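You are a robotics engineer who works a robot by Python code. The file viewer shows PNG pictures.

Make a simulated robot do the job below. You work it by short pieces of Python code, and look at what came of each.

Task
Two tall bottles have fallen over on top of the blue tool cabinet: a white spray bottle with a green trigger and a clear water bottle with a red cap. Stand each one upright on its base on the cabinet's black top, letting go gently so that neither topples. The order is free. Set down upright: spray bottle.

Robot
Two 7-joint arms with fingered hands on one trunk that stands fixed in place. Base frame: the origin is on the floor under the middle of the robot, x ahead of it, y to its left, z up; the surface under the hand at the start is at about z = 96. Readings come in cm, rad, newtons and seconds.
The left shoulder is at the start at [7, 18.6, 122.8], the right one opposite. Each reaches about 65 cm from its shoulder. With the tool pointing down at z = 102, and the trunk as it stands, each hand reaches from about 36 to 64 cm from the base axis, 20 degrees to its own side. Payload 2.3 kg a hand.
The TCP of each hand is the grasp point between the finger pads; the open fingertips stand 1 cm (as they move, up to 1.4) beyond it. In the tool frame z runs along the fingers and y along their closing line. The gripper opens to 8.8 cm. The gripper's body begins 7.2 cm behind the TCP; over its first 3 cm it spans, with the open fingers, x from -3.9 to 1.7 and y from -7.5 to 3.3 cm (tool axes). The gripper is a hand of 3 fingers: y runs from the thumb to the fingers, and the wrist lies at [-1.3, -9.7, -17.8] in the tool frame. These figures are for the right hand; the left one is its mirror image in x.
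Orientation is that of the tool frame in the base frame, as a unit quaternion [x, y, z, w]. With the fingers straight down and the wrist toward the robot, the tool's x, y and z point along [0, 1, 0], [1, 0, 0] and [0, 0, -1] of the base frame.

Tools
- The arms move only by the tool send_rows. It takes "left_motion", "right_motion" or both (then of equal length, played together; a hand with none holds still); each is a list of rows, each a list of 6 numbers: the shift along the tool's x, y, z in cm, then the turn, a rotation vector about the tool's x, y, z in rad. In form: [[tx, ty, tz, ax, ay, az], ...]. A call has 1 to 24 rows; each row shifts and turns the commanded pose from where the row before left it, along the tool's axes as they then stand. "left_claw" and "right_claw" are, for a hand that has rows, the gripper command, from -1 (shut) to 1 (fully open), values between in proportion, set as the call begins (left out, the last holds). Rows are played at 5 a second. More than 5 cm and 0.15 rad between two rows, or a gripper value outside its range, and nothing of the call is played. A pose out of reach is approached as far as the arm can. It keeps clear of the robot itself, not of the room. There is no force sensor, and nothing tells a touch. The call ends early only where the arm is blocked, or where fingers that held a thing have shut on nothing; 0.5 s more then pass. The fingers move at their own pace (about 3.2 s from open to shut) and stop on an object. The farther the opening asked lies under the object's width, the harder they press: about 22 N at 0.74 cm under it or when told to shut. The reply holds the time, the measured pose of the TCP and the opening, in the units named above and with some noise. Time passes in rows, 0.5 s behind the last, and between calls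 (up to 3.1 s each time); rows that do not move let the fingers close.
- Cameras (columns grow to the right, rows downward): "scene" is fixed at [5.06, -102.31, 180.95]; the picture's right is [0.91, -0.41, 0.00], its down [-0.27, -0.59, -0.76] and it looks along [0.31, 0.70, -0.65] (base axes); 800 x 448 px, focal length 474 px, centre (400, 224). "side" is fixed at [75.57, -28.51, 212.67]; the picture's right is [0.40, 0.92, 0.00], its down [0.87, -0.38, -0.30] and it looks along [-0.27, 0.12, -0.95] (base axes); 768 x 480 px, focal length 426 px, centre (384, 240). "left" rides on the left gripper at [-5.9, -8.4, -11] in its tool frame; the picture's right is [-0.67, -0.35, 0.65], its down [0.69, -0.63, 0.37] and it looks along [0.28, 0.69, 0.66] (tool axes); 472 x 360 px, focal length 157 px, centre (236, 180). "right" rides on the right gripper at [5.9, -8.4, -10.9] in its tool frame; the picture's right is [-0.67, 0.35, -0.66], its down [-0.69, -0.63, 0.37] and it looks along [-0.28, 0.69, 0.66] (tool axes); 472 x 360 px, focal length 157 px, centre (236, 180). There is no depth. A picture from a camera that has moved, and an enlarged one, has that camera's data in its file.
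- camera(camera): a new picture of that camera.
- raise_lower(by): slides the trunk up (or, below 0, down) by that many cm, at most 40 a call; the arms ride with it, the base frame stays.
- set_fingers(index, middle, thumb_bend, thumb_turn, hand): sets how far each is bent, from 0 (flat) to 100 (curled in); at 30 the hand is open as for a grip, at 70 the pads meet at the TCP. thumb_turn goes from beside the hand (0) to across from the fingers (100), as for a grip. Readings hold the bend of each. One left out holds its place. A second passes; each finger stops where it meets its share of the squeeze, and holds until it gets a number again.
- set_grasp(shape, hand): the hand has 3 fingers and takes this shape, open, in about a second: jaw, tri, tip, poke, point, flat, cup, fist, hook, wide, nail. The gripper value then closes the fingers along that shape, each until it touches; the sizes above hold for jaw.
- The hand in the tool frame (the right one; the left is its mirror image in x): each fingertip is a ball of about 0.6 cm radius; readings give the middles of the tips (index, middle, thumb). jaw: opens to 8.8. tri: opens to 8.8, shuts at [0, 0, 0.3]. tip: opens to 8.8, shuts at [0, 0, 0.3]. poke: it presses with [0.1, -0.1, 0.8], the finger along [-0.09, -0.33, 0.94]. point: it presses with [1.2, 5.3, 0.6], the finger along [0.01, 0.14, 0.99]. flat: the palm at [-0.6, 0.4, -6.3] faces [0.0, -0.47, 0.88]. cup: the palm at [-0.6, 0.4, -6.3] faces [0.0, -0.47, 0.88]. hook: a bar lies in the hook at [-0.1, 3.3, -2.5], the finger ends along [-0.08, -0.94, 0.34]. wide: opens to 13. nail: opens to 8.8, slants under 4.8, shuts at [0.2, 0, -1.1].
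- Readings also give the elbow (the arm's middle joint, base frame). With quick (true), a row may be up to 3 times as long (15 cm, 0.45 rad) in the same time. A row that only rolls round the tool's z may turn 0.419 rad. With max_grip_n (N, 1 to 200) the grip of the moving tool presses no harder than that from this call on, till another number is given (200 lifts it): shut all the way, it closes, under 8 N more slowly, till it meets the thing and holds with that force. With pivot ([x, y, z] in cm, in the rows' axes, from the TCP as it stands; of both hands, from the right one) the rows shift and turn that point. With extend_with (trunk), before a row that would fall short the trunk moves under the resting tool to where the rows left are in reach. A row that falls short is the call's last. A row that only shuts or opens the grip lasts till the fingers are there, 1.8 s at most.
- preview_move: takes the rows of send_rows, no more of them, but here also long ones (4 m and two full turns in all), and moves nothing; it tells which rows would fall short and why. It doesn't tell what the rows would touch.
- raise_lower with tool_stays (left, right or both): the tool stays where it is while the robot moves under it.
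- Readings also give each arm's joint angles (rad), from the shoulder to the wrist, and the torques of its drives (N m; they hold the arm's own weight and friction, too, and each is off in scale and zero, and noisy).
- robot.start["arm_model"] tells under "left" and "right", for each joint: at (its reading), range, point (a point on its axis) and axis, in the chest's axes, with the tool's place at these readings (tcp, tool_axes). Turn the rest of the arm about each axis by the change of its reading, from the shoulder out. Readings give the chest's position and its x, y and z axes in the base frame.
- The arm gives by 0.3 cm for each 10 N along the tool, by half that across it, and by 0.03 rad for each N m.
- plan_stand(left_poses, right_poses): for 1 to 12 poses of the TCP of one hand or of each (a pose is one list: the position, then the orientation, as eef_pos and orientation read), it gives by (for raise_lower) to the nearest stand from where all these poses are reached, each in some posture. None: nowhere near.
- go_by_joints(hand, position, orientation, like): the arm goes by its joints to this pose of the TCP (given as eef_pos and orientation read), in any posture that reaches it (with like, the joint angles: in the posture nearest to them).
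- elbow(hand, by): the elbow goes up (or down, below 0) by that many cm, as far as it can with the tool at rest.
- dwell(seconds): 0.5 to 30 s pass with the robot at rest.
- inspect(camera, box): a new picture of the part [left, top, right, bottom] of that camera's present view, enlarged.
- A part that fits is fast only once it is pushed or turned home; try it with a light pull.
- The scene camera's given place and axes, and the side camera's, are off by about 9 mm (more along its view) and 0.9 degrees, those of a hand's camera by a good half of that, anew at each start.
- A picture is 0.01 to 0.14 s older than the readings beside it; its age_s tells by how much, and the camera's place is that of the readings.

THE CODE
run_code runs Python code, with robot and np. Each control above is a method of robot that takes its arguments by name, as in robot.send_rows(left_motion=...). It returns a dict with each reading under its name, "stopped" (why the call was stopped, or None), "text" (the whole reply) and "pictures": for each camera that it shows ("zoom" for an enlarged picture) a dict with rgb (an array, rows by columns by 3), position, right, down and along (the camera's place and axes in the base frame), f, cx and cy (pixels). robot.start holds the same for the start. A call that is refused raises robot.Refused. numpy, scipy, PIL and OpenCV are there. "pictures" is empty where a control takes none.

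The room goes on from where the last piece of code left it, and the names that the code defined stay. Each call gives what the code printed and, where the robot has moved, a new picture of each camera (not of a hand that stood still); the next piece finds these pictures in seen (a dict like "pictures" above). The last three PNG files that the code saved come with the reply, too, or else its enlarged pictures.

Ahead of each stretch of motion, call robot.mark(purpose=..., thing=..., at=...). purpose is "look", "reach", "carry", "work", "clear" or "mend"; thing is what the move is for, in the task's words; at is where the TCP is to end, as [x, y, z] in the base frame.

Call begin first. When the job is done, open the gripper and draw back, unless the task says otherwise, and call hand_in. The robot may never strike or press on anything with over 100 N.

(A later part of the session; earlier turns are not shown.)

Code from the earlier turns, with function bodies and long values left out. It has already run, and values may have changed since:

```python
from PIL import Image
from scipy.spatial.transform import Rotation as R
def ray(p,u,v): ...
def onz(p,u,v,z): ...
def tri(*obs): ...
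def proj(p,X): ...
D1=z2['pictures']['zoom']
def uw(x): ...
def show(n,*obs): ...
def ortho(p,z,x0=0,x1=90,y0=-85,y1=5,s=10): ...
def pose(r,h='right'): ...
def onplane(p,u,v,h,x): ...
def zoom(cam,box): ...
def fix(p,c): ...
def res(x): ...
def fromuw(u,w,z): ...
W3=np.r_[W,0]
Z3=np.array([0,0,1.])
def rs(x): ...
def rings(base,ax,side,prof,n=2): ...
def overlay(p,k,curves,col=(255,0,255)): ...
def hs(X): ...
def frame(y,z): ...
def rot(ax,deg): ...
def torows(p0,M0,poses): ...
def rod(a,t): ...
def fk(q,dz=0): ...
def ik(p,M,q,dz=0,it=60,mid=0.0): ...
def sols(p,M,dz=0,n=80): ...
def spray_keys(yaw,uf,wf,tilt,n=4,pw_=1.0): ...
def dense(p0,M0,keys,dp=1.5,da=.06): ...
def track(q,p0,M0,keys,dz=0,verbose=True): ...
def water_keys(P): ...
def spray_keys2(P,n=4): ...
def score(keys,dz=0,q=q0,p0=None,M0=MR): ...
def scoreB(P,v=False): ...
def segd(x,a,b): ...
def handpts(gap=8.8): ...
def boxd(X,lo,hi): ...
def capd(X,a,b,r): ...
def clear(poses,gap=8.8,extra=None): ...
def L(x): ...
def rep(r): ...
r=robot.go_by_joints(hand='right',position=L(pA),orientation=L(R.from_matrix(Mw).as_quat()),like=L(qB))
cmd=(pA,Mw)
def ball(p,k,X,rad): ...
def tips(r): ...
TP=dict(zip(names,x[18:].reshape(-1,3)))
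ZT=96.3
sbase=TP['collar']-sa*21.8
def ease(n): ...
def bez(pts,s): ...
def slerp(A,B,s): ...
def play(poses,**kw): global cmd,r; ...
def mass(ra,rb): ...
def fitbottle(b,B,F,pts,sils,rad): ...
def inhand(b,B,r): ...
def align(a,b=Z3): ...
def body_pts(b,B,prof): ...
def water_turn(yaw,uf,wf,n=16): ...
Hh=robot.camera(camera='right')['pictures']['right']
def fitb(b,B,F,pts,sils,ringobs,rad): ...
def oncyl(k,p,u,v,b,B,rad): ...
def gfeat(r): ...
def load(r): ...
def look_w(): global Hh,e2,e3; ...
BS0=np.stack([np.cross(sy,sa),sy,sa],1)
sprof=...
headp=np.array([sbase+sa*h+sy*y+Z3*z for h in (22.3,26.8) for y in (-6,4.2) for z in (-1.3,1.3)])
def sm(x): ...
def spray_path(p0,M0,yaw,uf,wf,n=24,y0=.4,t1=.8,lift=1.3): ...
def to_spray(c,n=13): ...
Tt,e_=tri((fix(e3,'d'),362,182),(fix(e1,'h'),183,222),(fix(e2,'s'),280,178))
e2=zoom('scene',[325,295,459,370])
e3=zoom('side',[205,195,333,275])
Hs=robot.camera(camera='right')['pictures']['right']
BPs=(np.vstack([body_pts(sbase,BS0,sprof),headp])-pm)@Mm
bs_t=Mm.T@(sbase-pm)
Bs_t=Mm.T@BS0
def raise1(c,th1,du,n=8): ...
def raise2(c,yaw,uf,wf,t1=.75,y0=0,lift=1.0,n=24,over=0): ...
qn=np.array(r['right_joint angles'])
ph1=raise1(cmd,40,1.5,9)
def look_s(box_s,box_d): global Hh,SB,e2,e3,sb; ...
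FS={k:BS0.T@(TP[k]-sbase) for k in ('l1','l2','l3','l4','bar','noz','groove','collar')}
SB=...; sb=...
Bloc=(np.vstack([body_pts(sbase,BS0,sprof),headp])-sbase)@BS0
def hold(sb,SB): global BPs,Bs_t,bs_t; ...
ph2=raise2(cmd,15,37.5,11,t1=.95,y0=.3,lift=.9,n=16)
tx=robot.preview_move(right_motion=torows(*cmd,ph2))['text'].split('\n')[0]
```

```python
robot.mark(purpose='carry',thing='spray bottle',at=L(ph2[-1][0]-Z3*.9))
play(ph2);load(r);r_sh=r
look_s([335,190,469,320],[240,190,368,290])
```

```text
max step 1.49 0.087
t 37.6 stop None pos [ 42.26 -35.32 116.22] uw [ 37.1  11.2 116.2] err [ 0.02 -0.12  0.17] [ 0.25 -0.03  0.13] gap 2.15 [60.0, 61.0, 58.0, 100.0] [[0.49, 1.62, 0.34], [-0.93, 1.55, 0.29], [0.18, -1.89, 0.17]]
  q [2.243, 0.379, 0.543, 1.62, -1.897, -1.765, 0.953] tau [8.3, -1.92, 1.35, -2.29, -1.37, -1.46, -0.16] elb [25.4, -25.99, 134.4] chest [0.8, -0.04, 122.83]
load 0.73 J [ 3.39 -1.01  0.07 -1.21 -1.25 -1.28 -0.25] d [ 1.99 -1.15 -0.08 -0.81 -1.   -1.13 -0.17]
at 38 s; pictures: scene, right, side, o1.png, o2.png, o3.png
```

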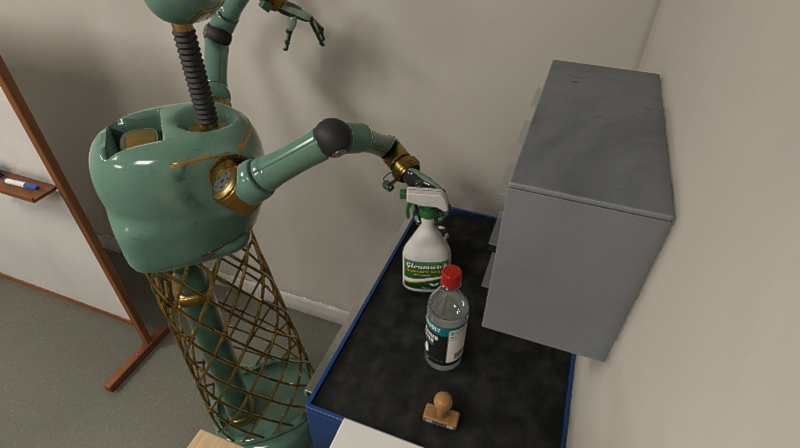

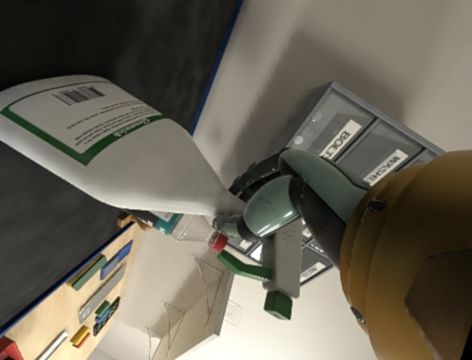

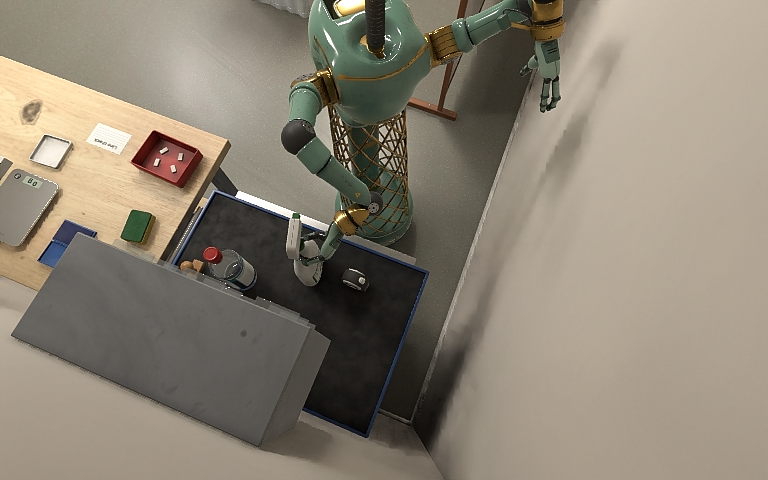

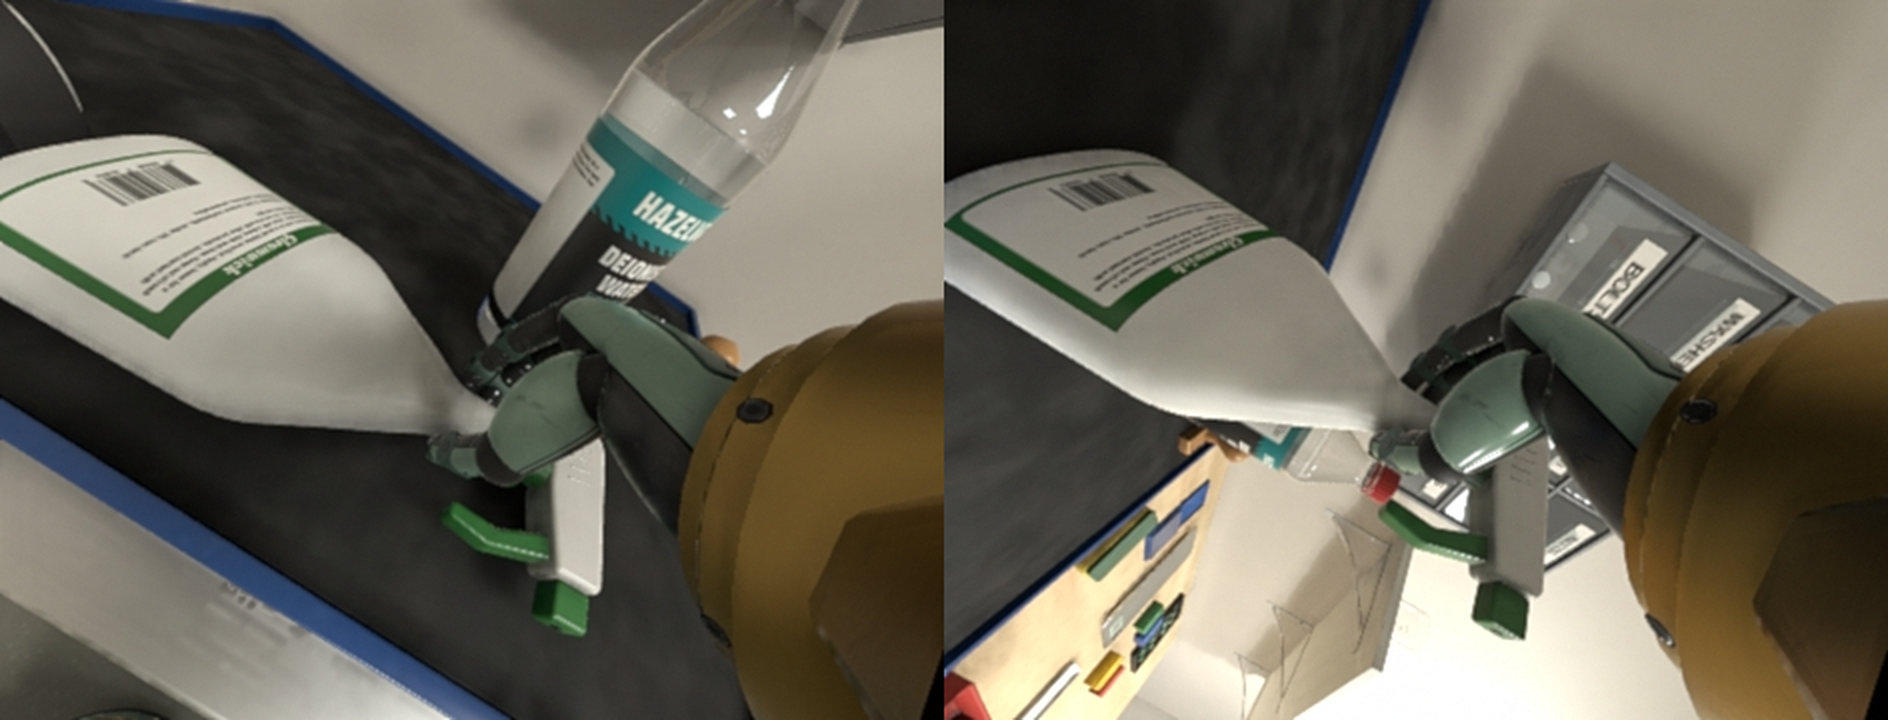

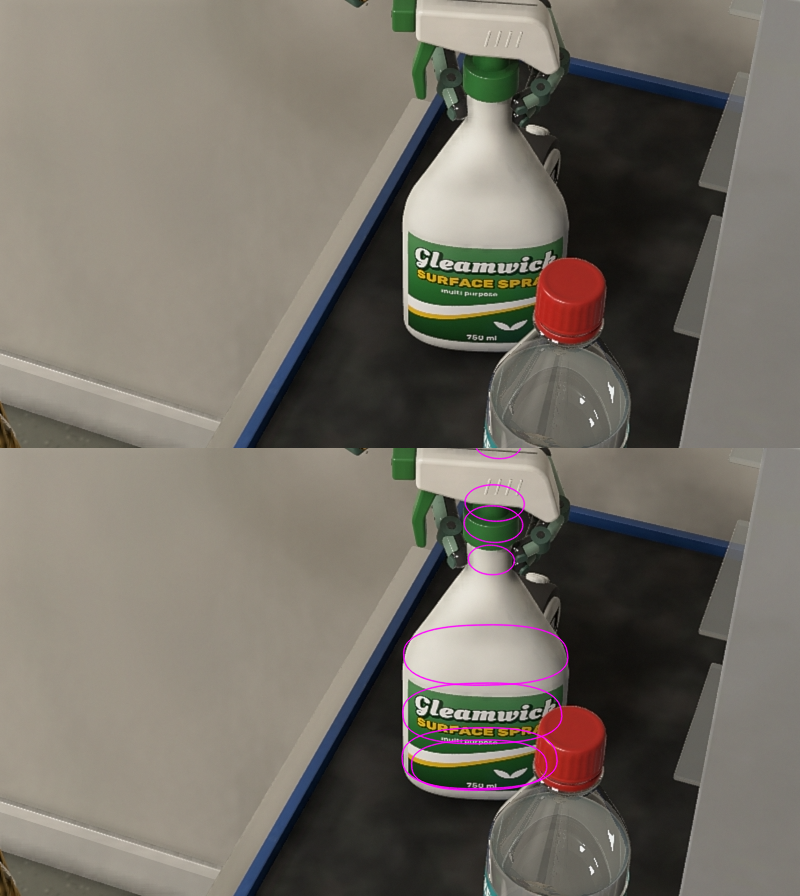

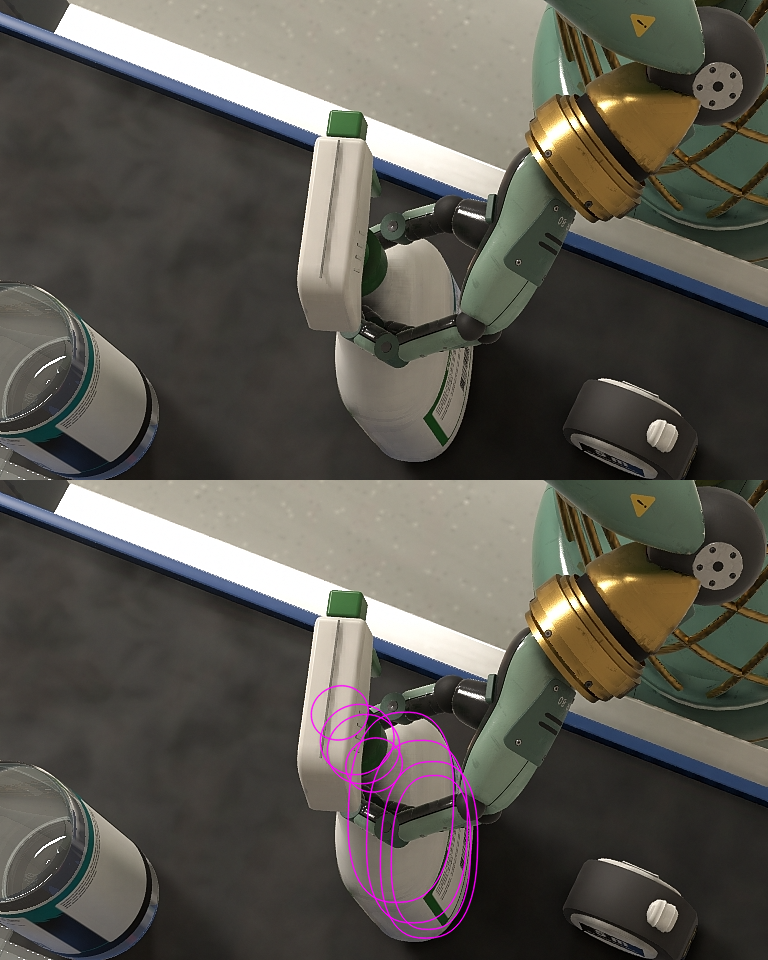

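```python
sb,SB=fitb(sb,SB,FS,[('d',e3,423,419,'l2'),('d',e3,445,447,'l3'),('d',e3,359,252,'groove'),('d',e3,347,127,'noz'),('s',e2,404,12,'noz'),('s',e2,419,93,'trig'),('s',e2,490,78,'collar'),('h',Hh,86,166,'l1'),('h',Hh,78,94.5,'bar'),('h',Hh,0,111,'l4'),('h',Hh,279,305,'noz'),('h',Hh,223,256.5,'trig'),('h',Hh,290,233,'groove')],[],[],0)
inhand(sb,SB,r);print('lowest',body_pts(sb,SB,sprof)[:,2].min(),'side axis',SB[:,1])
cur=rings(sb,SB[:,2],SB[:,1],[sprof[i] for i in (0,1,3,4,6)])
e4=zoom('scene',[370,230,504,305])
Image.fromarray(overlay(Hh,'h',cur)).resize((944,720),Image.LANCZOS).save('o1.png')
Image.fromarray(overlay(e4,'s',cur)).save('o2.png');Image.fromarray(overlay(e3,'d',cur)).save('o3.png')
```

```text
res [-0.14  0.05  0.03 -0.15 -0.09  0.04 -0.01 -0.02  0.    0.04 -0.08 -0.01 -0.13 -0.06 -0.15  0.14  0.13  0.21  0.11  0.25  0.35 -0.02 -0.    0.    0.2  -0.04  0.07 -0.11
  0.06 -0.04 -0.11 -0.08 -0.17  0.14 -0.07 -0.22  0.03 -0.06 -0.12]
base [37.2 11.4 97.2] axis uwz [-0.01 -0.02  1.  ] elev 89.0 axis in tool [-0.94 -0.02 -0.34] h 19.05 centre in tool [ 0.03 -0.1  -0.06]
lowest 97.08753325511212 side axis [ 0.9  -0.43  0.02]
at 38 s; pictures: o1.png, o2.png, o3.png
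```

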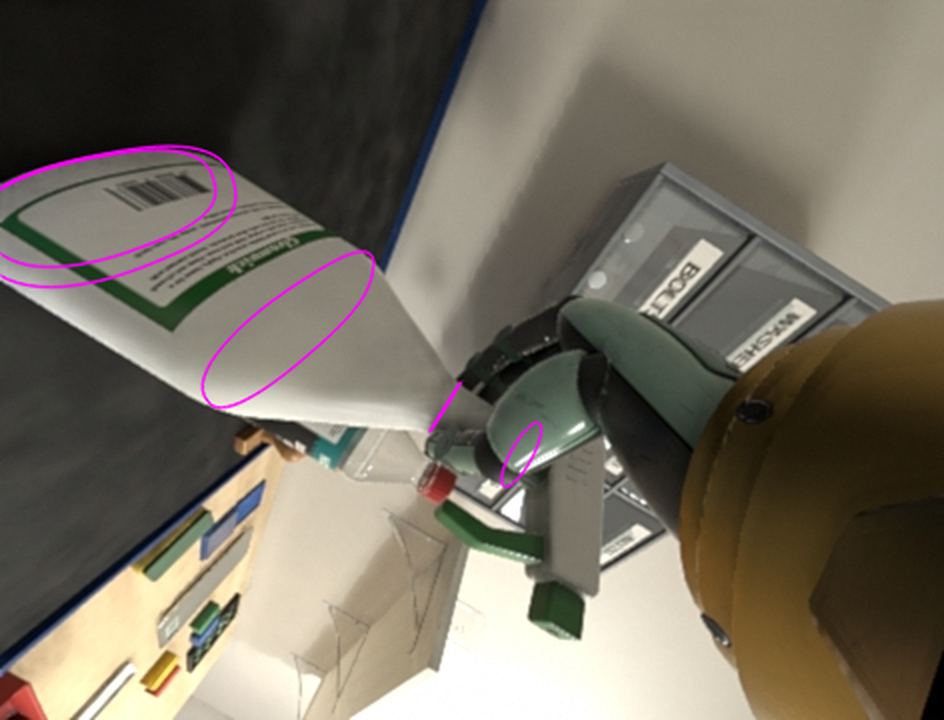

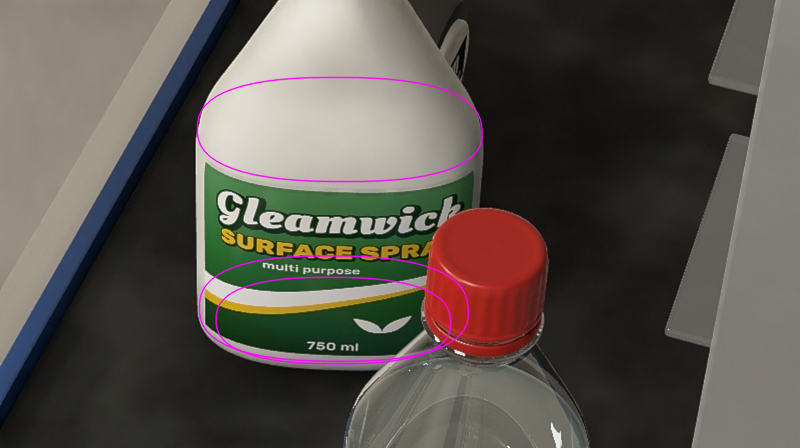

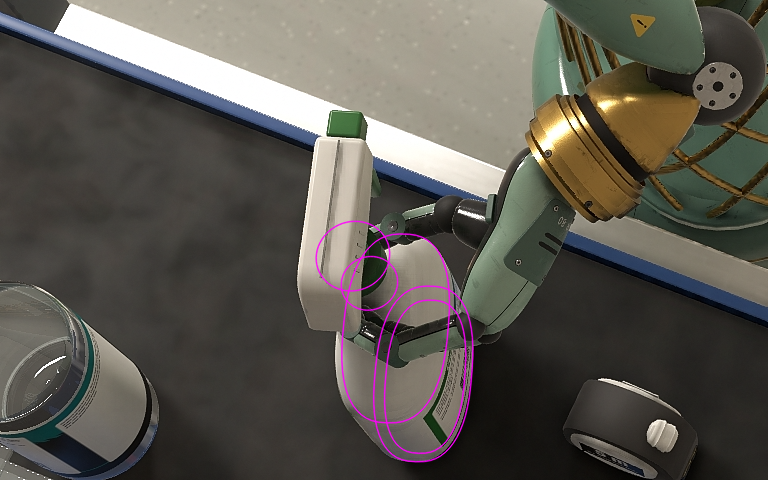

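```python
hold(sb,SB);p0,M0=cmd;rv=align(SB[:,2])
path=[(p0-Z3*1.3*s_,R.from_rotvec(rv*min(1,1.5*s_)).as_matrix()@M0) for s_ in (.15,.38,.6,.77,.9,1)]
robot.mark(purpose='carry',thing='spray bottle',at=L(path[-1][0]))
play(path);load(r)
Hs=Hh
look_s([335,180,469,310],[240,190,368,290]);print(uw(sb))
```

```text
max step 0.3 0.006
t 39.2 stop None pos [ 42.15 -35.08 114.91] uw [ 37.2  10.9 114.9] err [-0.09  0.12  0.16] [-0.02 -0.13  0.12] gap 2.15 [60.0, 61.0, 58.0, 100.0] [[0.49, 1.62, 0.34], [-0.92, 1.78, 0.32], [0.0, -1.94, 0.16]]
  q [2.227, 0.337, 0.483, 1.613, -1.857, -1.71, 0.986] tau [7.14, -1.77, 1.16, -2.24, -1.0, -0.83, -0.2] elb [25.56, -25.02, 134.35] chest [0.59, 0.04, 122.83]
load 0.38 J [ 3.39 -1.   -0.1  -1.26 -1.21 -1.35 -0.25] d [ 0.76 -1.08 -0.1  -0.74 -0.65 -0.48 -0.21]
[37.2 10.9 95.9]
at 39 s; pictures: scene, right, side, o1.png, o2.png, o3.png
```

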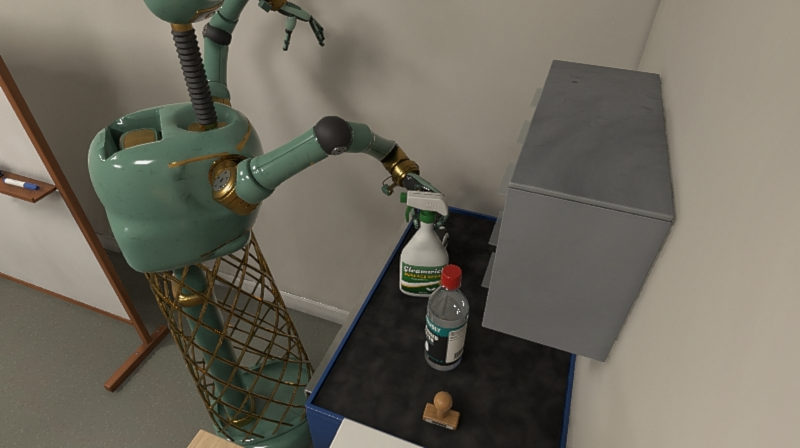

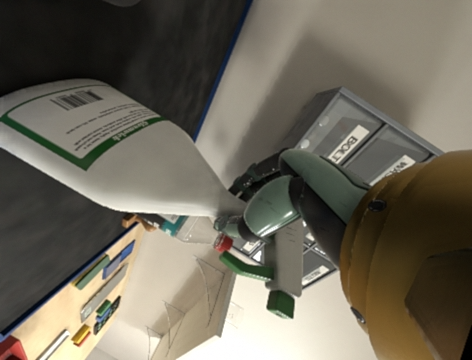

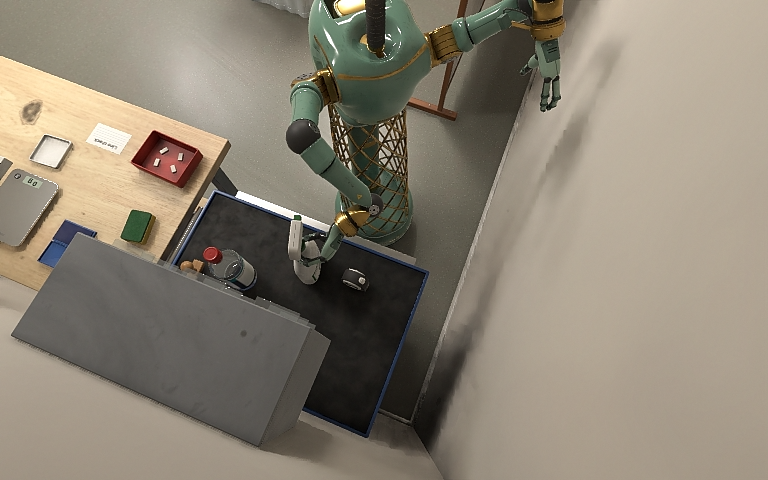

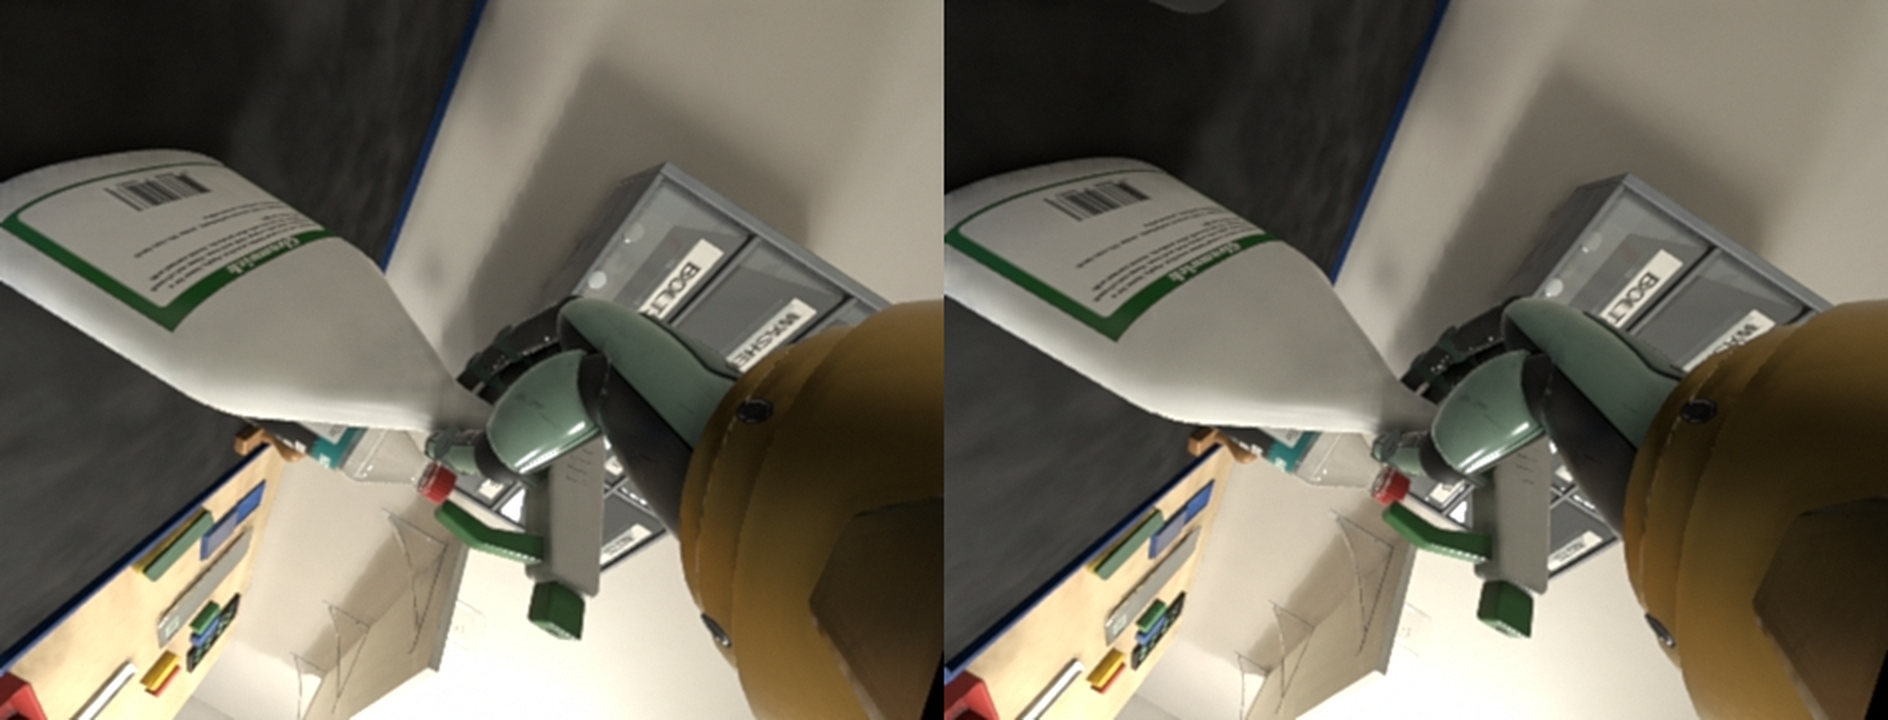

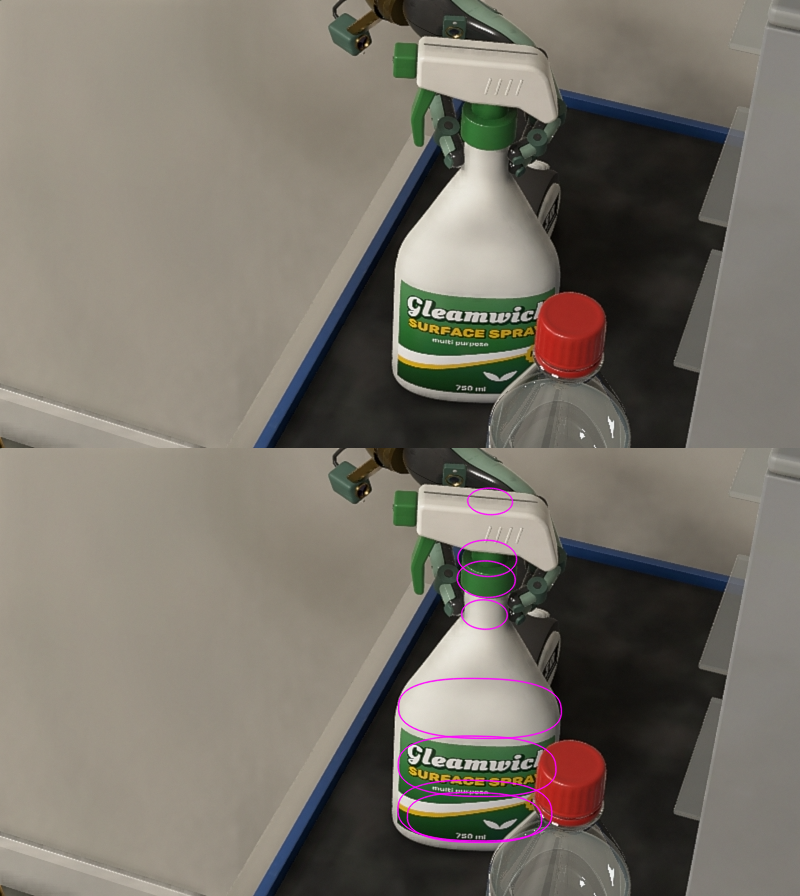

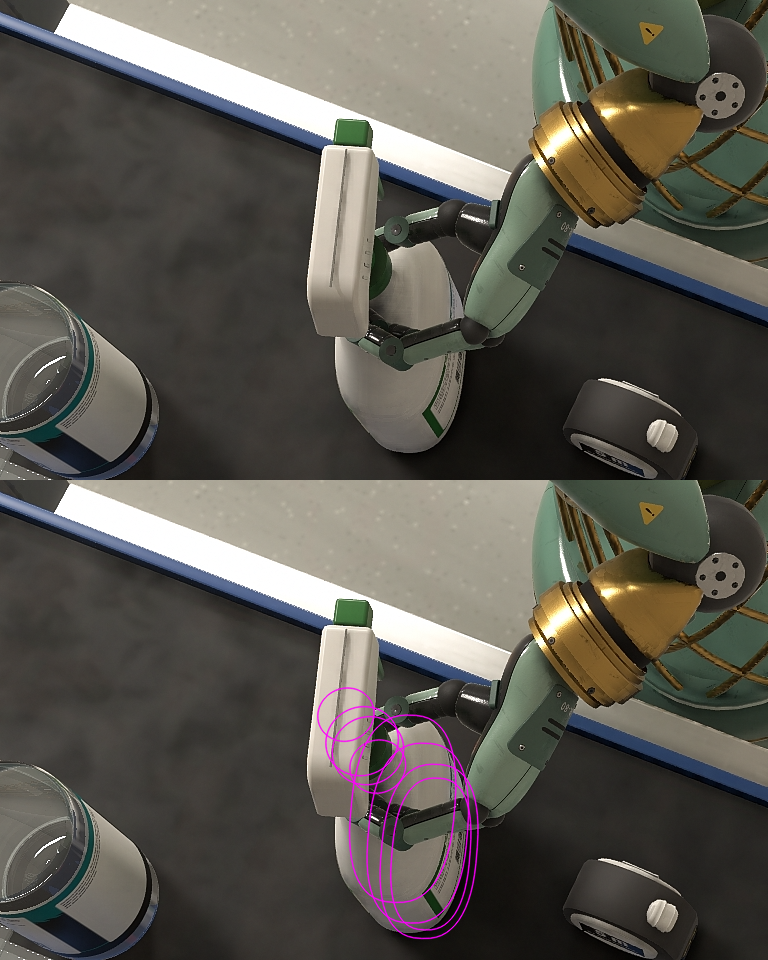

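```python
sb,SB=fitb(sb,SB,FS,[('d',e3,422,413,'l2'),('d',e3,439,439,'l3'),('d',e3,367,259,'groove'),('d',e3,354,135,'noz'),('s',e2,405,60,'noz'),('s',e2,418,139,'trig'),('s',e2,488,126,'collar'),('h',Hh,86,171,'l1'),('h',Hh,76.5,99.5,'bar'),('h',Hh,-1,118,'l4'),('h',Hh,281,303.5,'noz'),('h',Hh,225.5,256.5,'trig'),('h',Hh,291,232,'groove')],[],[],0)
inhand(sb,SB,r);print('lowest',body_pts(sb,SB,sprof)[:,2].min(),'lean about narrow/wide',np.degrees(SB[2,:2]))
p0,M0=cmd
away=[(bez([p0,p0-M0[:,2]*4,p0-M0[:,2]*8,p0-M0[:,2]*8-W3*9+Z3*3],s_),M0) for s_ in ease(10)]
print(robot.preview_move(right_motion=torows(*cmd,away))['text'].split('\n')[0],clear(away,4.2));print([(M0.T@(p-p0)).round(1) for p,M in away])
print('trigger in tool',pose(r)[1].T@(sb+SB@FS['trig']-pose(r)[0]))
```

```text
res [-0.03 -0.03  0.01 -0.09 -0.05  0.03  0.02 -0.08 -0.    0.04 -0.12 -0.01 -0.1   0.   -0.05  0.07  0.11  0.16  0.12  0.24  0.34 -0.02  0.02 -0.03  0.16 -0.02  0.04 -0.14
  0.05 -0.02 -0.13 -0.03 -0.09  0.05 -0.07 -0.27  0.05 -0.04 -0.1 ]
base [36.4 10.9 96.1] axis uwz [0.03 0.   1.  ] elev 88.3 axis in tool [-0.93 -0.01 -0.37] h 18.83 centre in tool [-0.06 -0.03  0.14]
lowest 96.00254562500484 lean about narrow/wide [ 1.59 -0.7 ]
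every row is in reach {'wall': 10.6, 'top': 14.8, 'stamp': 30.4, 'tape': 11.8, 'water': 14.3, 'spray': 11.1}
[array([-0. , -0. , -0.3]), array([-0. , -0. , -1.2]), array([-0. , -0.1, -2.6]), array([-0.1, -0.4, -4.2]), array([-0.2, -1.1, -5.9]), array([-0.5, -2.4, -7.6]), array([-0.8, -4.2, -9.2]), array([ -1.3,  -6.2, -10.4]), array([ -1.6,  -7.9, -11.2]), array([ -1.8,  -8.6, -11.5])]
trigger in tool [-1.32 -4.2  -0.39]
at 39 s; pictures: scene, side
```

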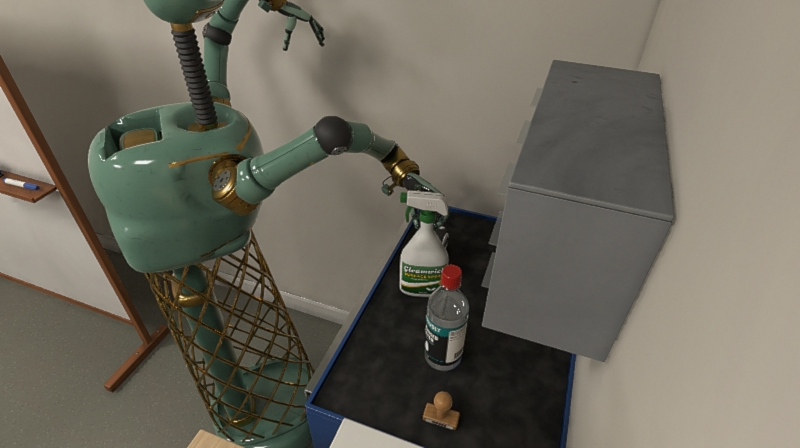

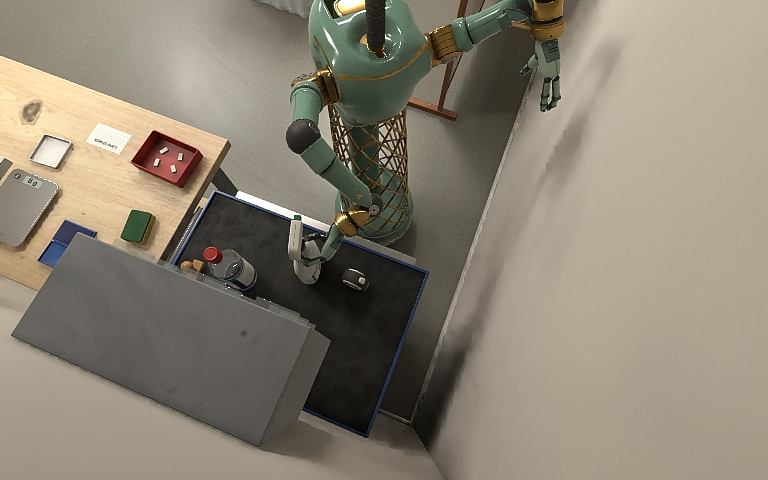

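```python
robot.mark(purpose='clear',thing='spray bottle',at=L(away[-1][0]))
play([cmd],right_claw=0.0);load(r)
Hs=Hh
look_s([335,180,469,310],[240,190,368,290])
```

```text
max step 0.0 0.0
t 41.2 stop None pos [ 42.27 -35.36 114.98] uw [ 37.1  11.2 115. ] err [ 0.03 -0.16  0.23] [-0.19  0.15  0.15] gap 4.4 [50.0, 50.0, 50.0, 100.0] [[0.56, 2.83, 0.29], [-0.91, 2.81, 0.26], [-0.03, -2.84, 0.15]]
  q [2.22, 0.337, 0.48, 1.6, -1.859, -1.702, 0.977] tau [6.47, -0.4, 0.9, -1.63, -0.5, -0.28, 0.0] elb [25.62, -25.04, 134.54] chest [0.58, 0.05, 122.92]
load 0.02 J [ 3.41 -1.   -0.11 -1.27 -1.22 -1.34 -0.25] d [ 0.06  0.3  -0.35 -0.12 -0.15  0.07 -0.01]
at 41 s; pictures: scene, right, side, o1.png, o2.png, o3.png
```

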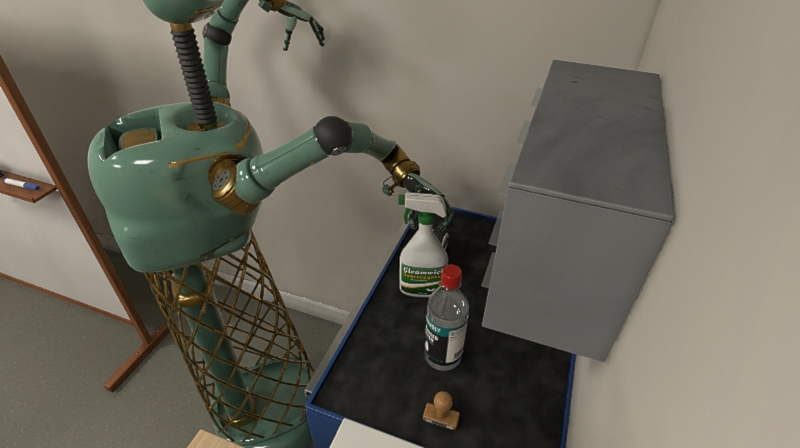

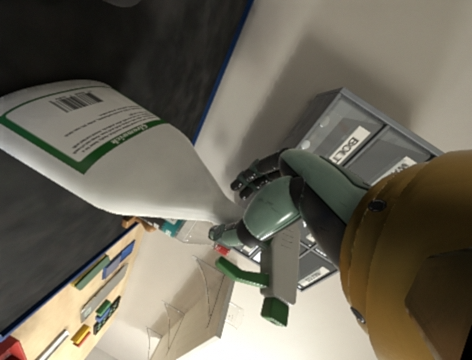

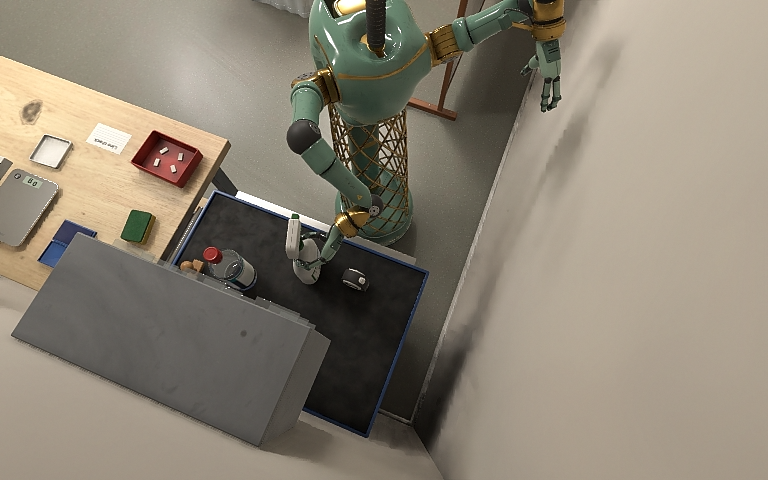

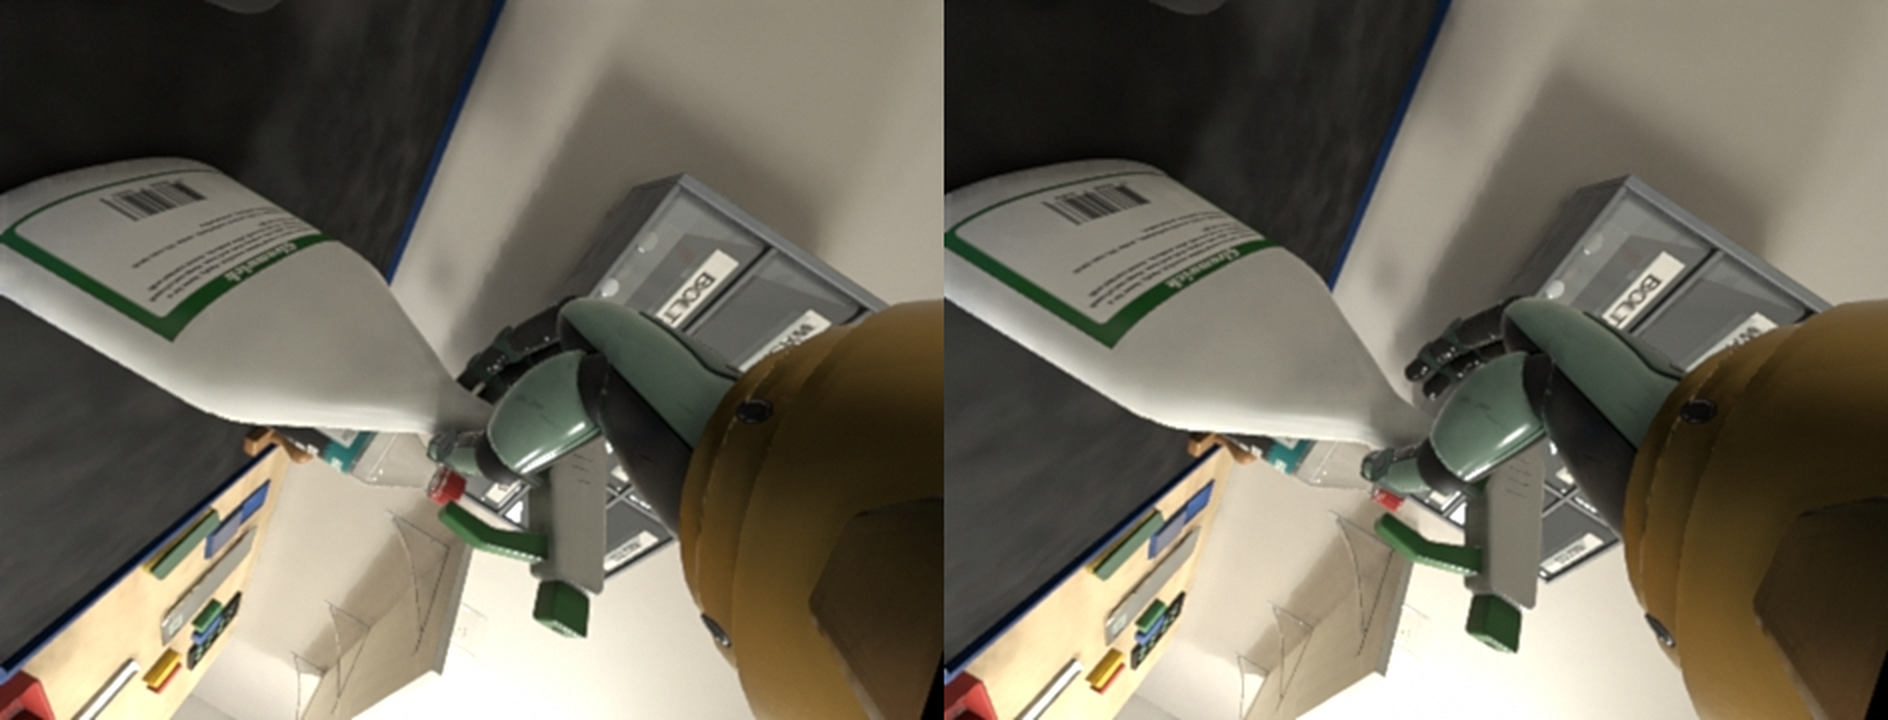

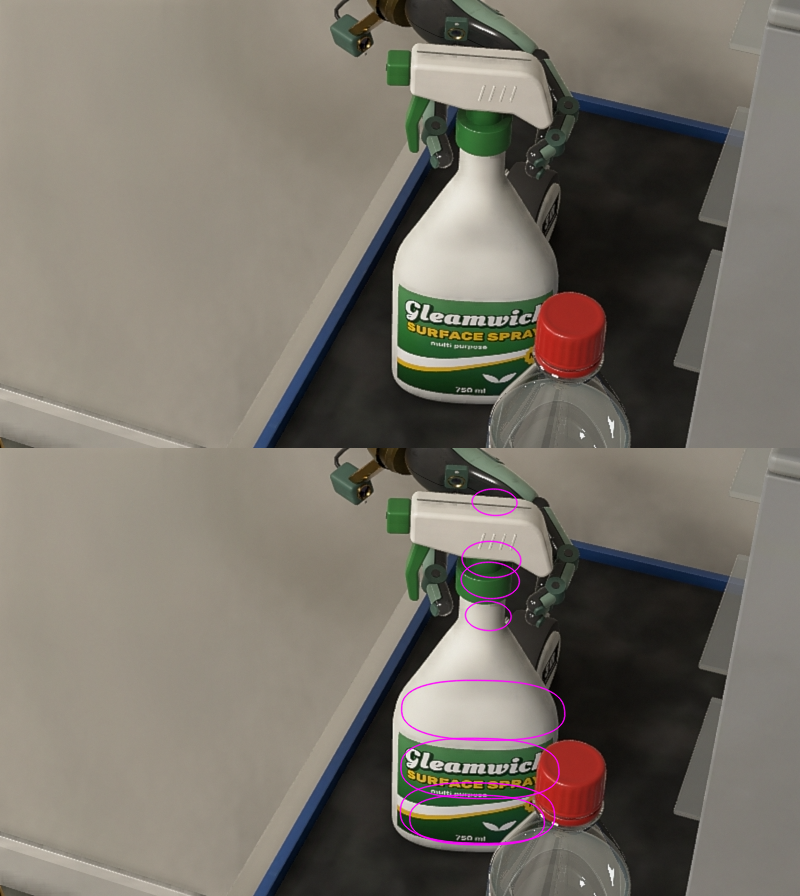

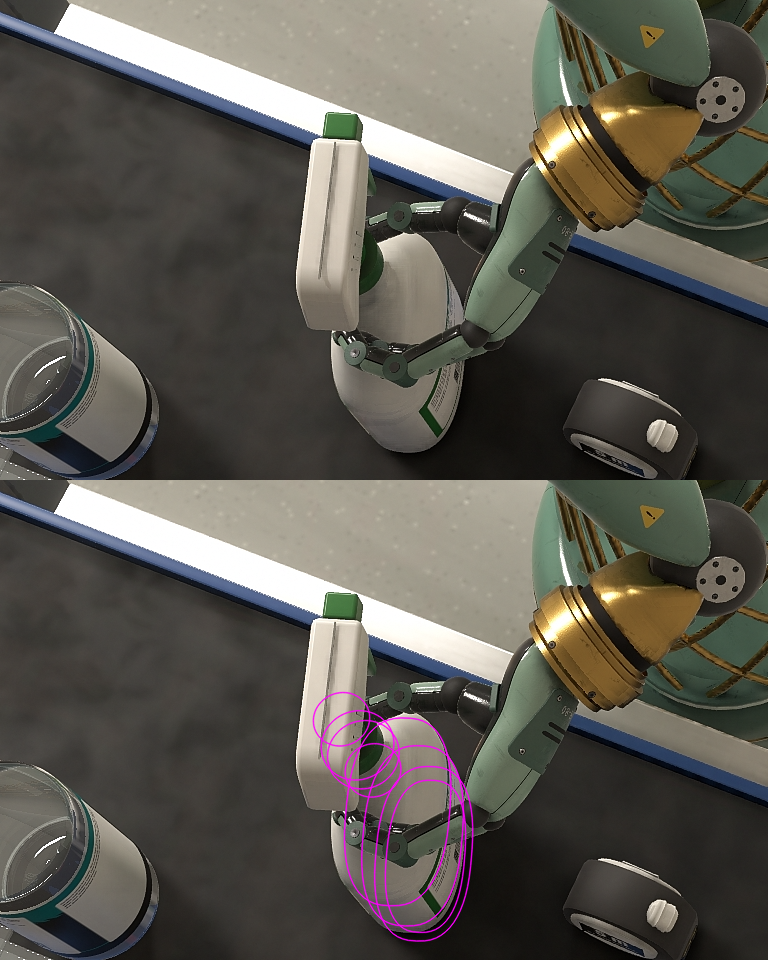

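```python
robot.mark(purpose='clear',thing='spray bottle',at=L(away[-1][0]))
play(away[:4])
assert r['stopped'] is None
play(away[4:],right_claw=1)
f1_=zoom('scene',[300,170,580,448]);f2_=zoom('side',[160,170,440,345])
Image.fromarray(f1_['rgb']).save('o1.png');Image.fromarray(np.vstack([D1['rgb'],f2_['rgb']])).save('o2.png')
```

```text
max step 1.64 0.0
t 42.6 stop None pos [ 43.94 -31.5  116.2 ] uw [ 41.    9.6 116.2] err [ 0.17  0.07 -0.05] [-0.02  0.06  0.08] gap 4.4 [50.0, 50.0, 50.0, 100.0] [[0.56, 2.83, 0.29], [-0.91, 2.81, 0.26], [-0.03, -2.84, 0.15]]
  q [2.182, 0.208, 0.539, 1.449, -1.777, -1.738, 0.911] tau [6.49, 0.11, 0.92, -1.64, -0.48, -0.31, 0.04] elb [26.99, -22.11, 133.98] chest [0.58, 0.1, 122.92]
max step 2.43 0.0
t 44.3 stop None pos [ 39.81 -21.9  120.42] uw [ 44.8  -0.1 120.4] err [ 0.32  0.27 -0.03] [-0.1   0.01  0.13] gap 8.32 [30.0, 30.0, 33.0, 97.0] [[0.48, 5.03, 0.25], [-1.02, 5.0, 0.28], [0.05, -4.99, 0.03]]
  q [2.416, -0.14, 0.529, 1.508, -1.356, -1.773, 0.942] tau [5.08, 1.19, 0.19, -2.08, -0.39, -0.43, 0.01] elb [23.41, -14.36, 138.22] chest [0.58, 0.35, 122.83]
at 44 s; pictures: scene, right, side, o1.png, o2.png
```

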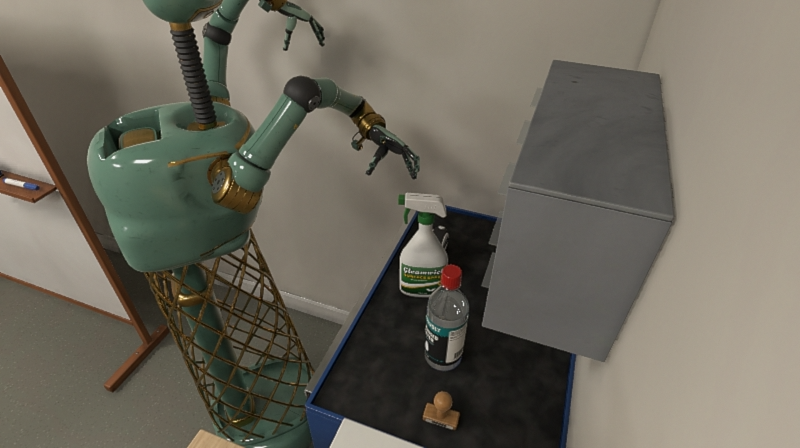

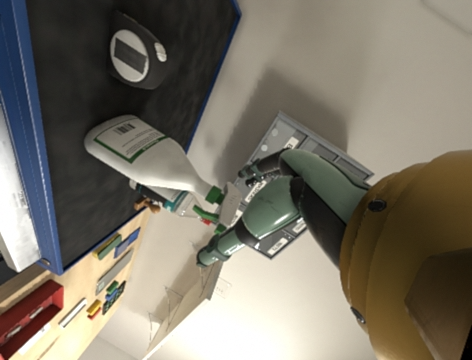

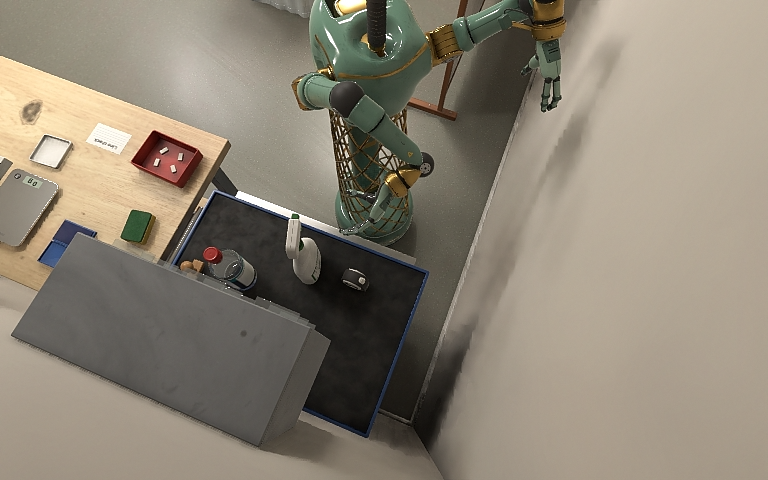

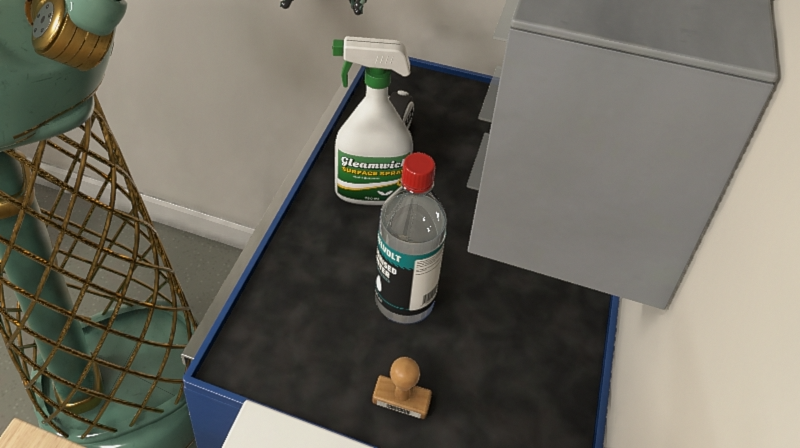

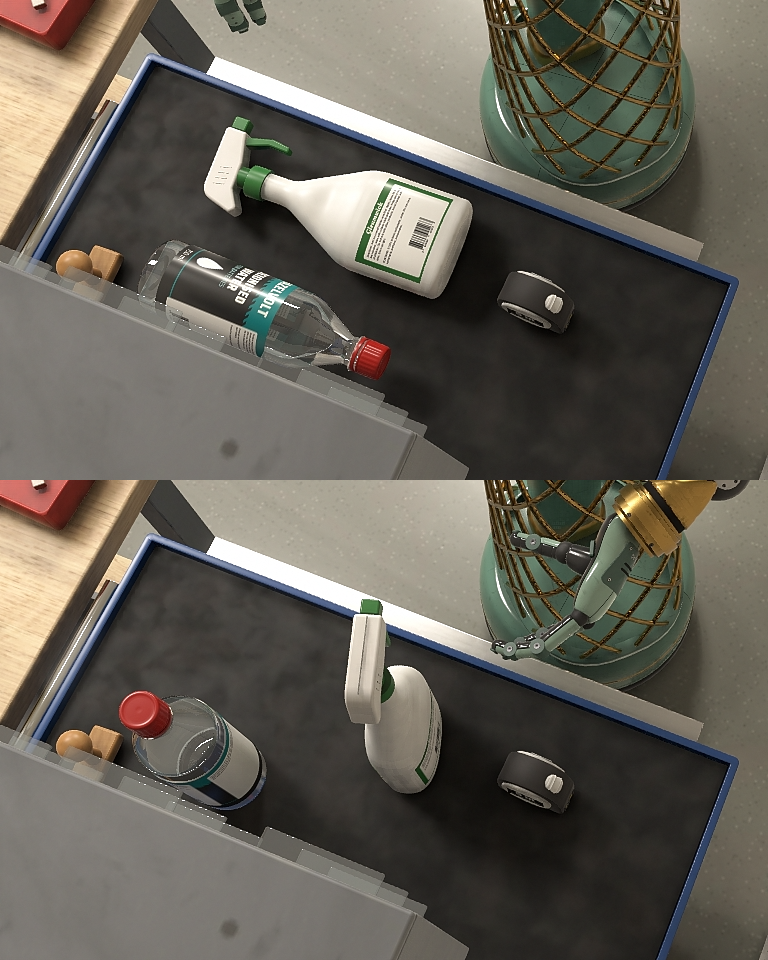

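Request:
hand_in()

```text
Handed in.
```

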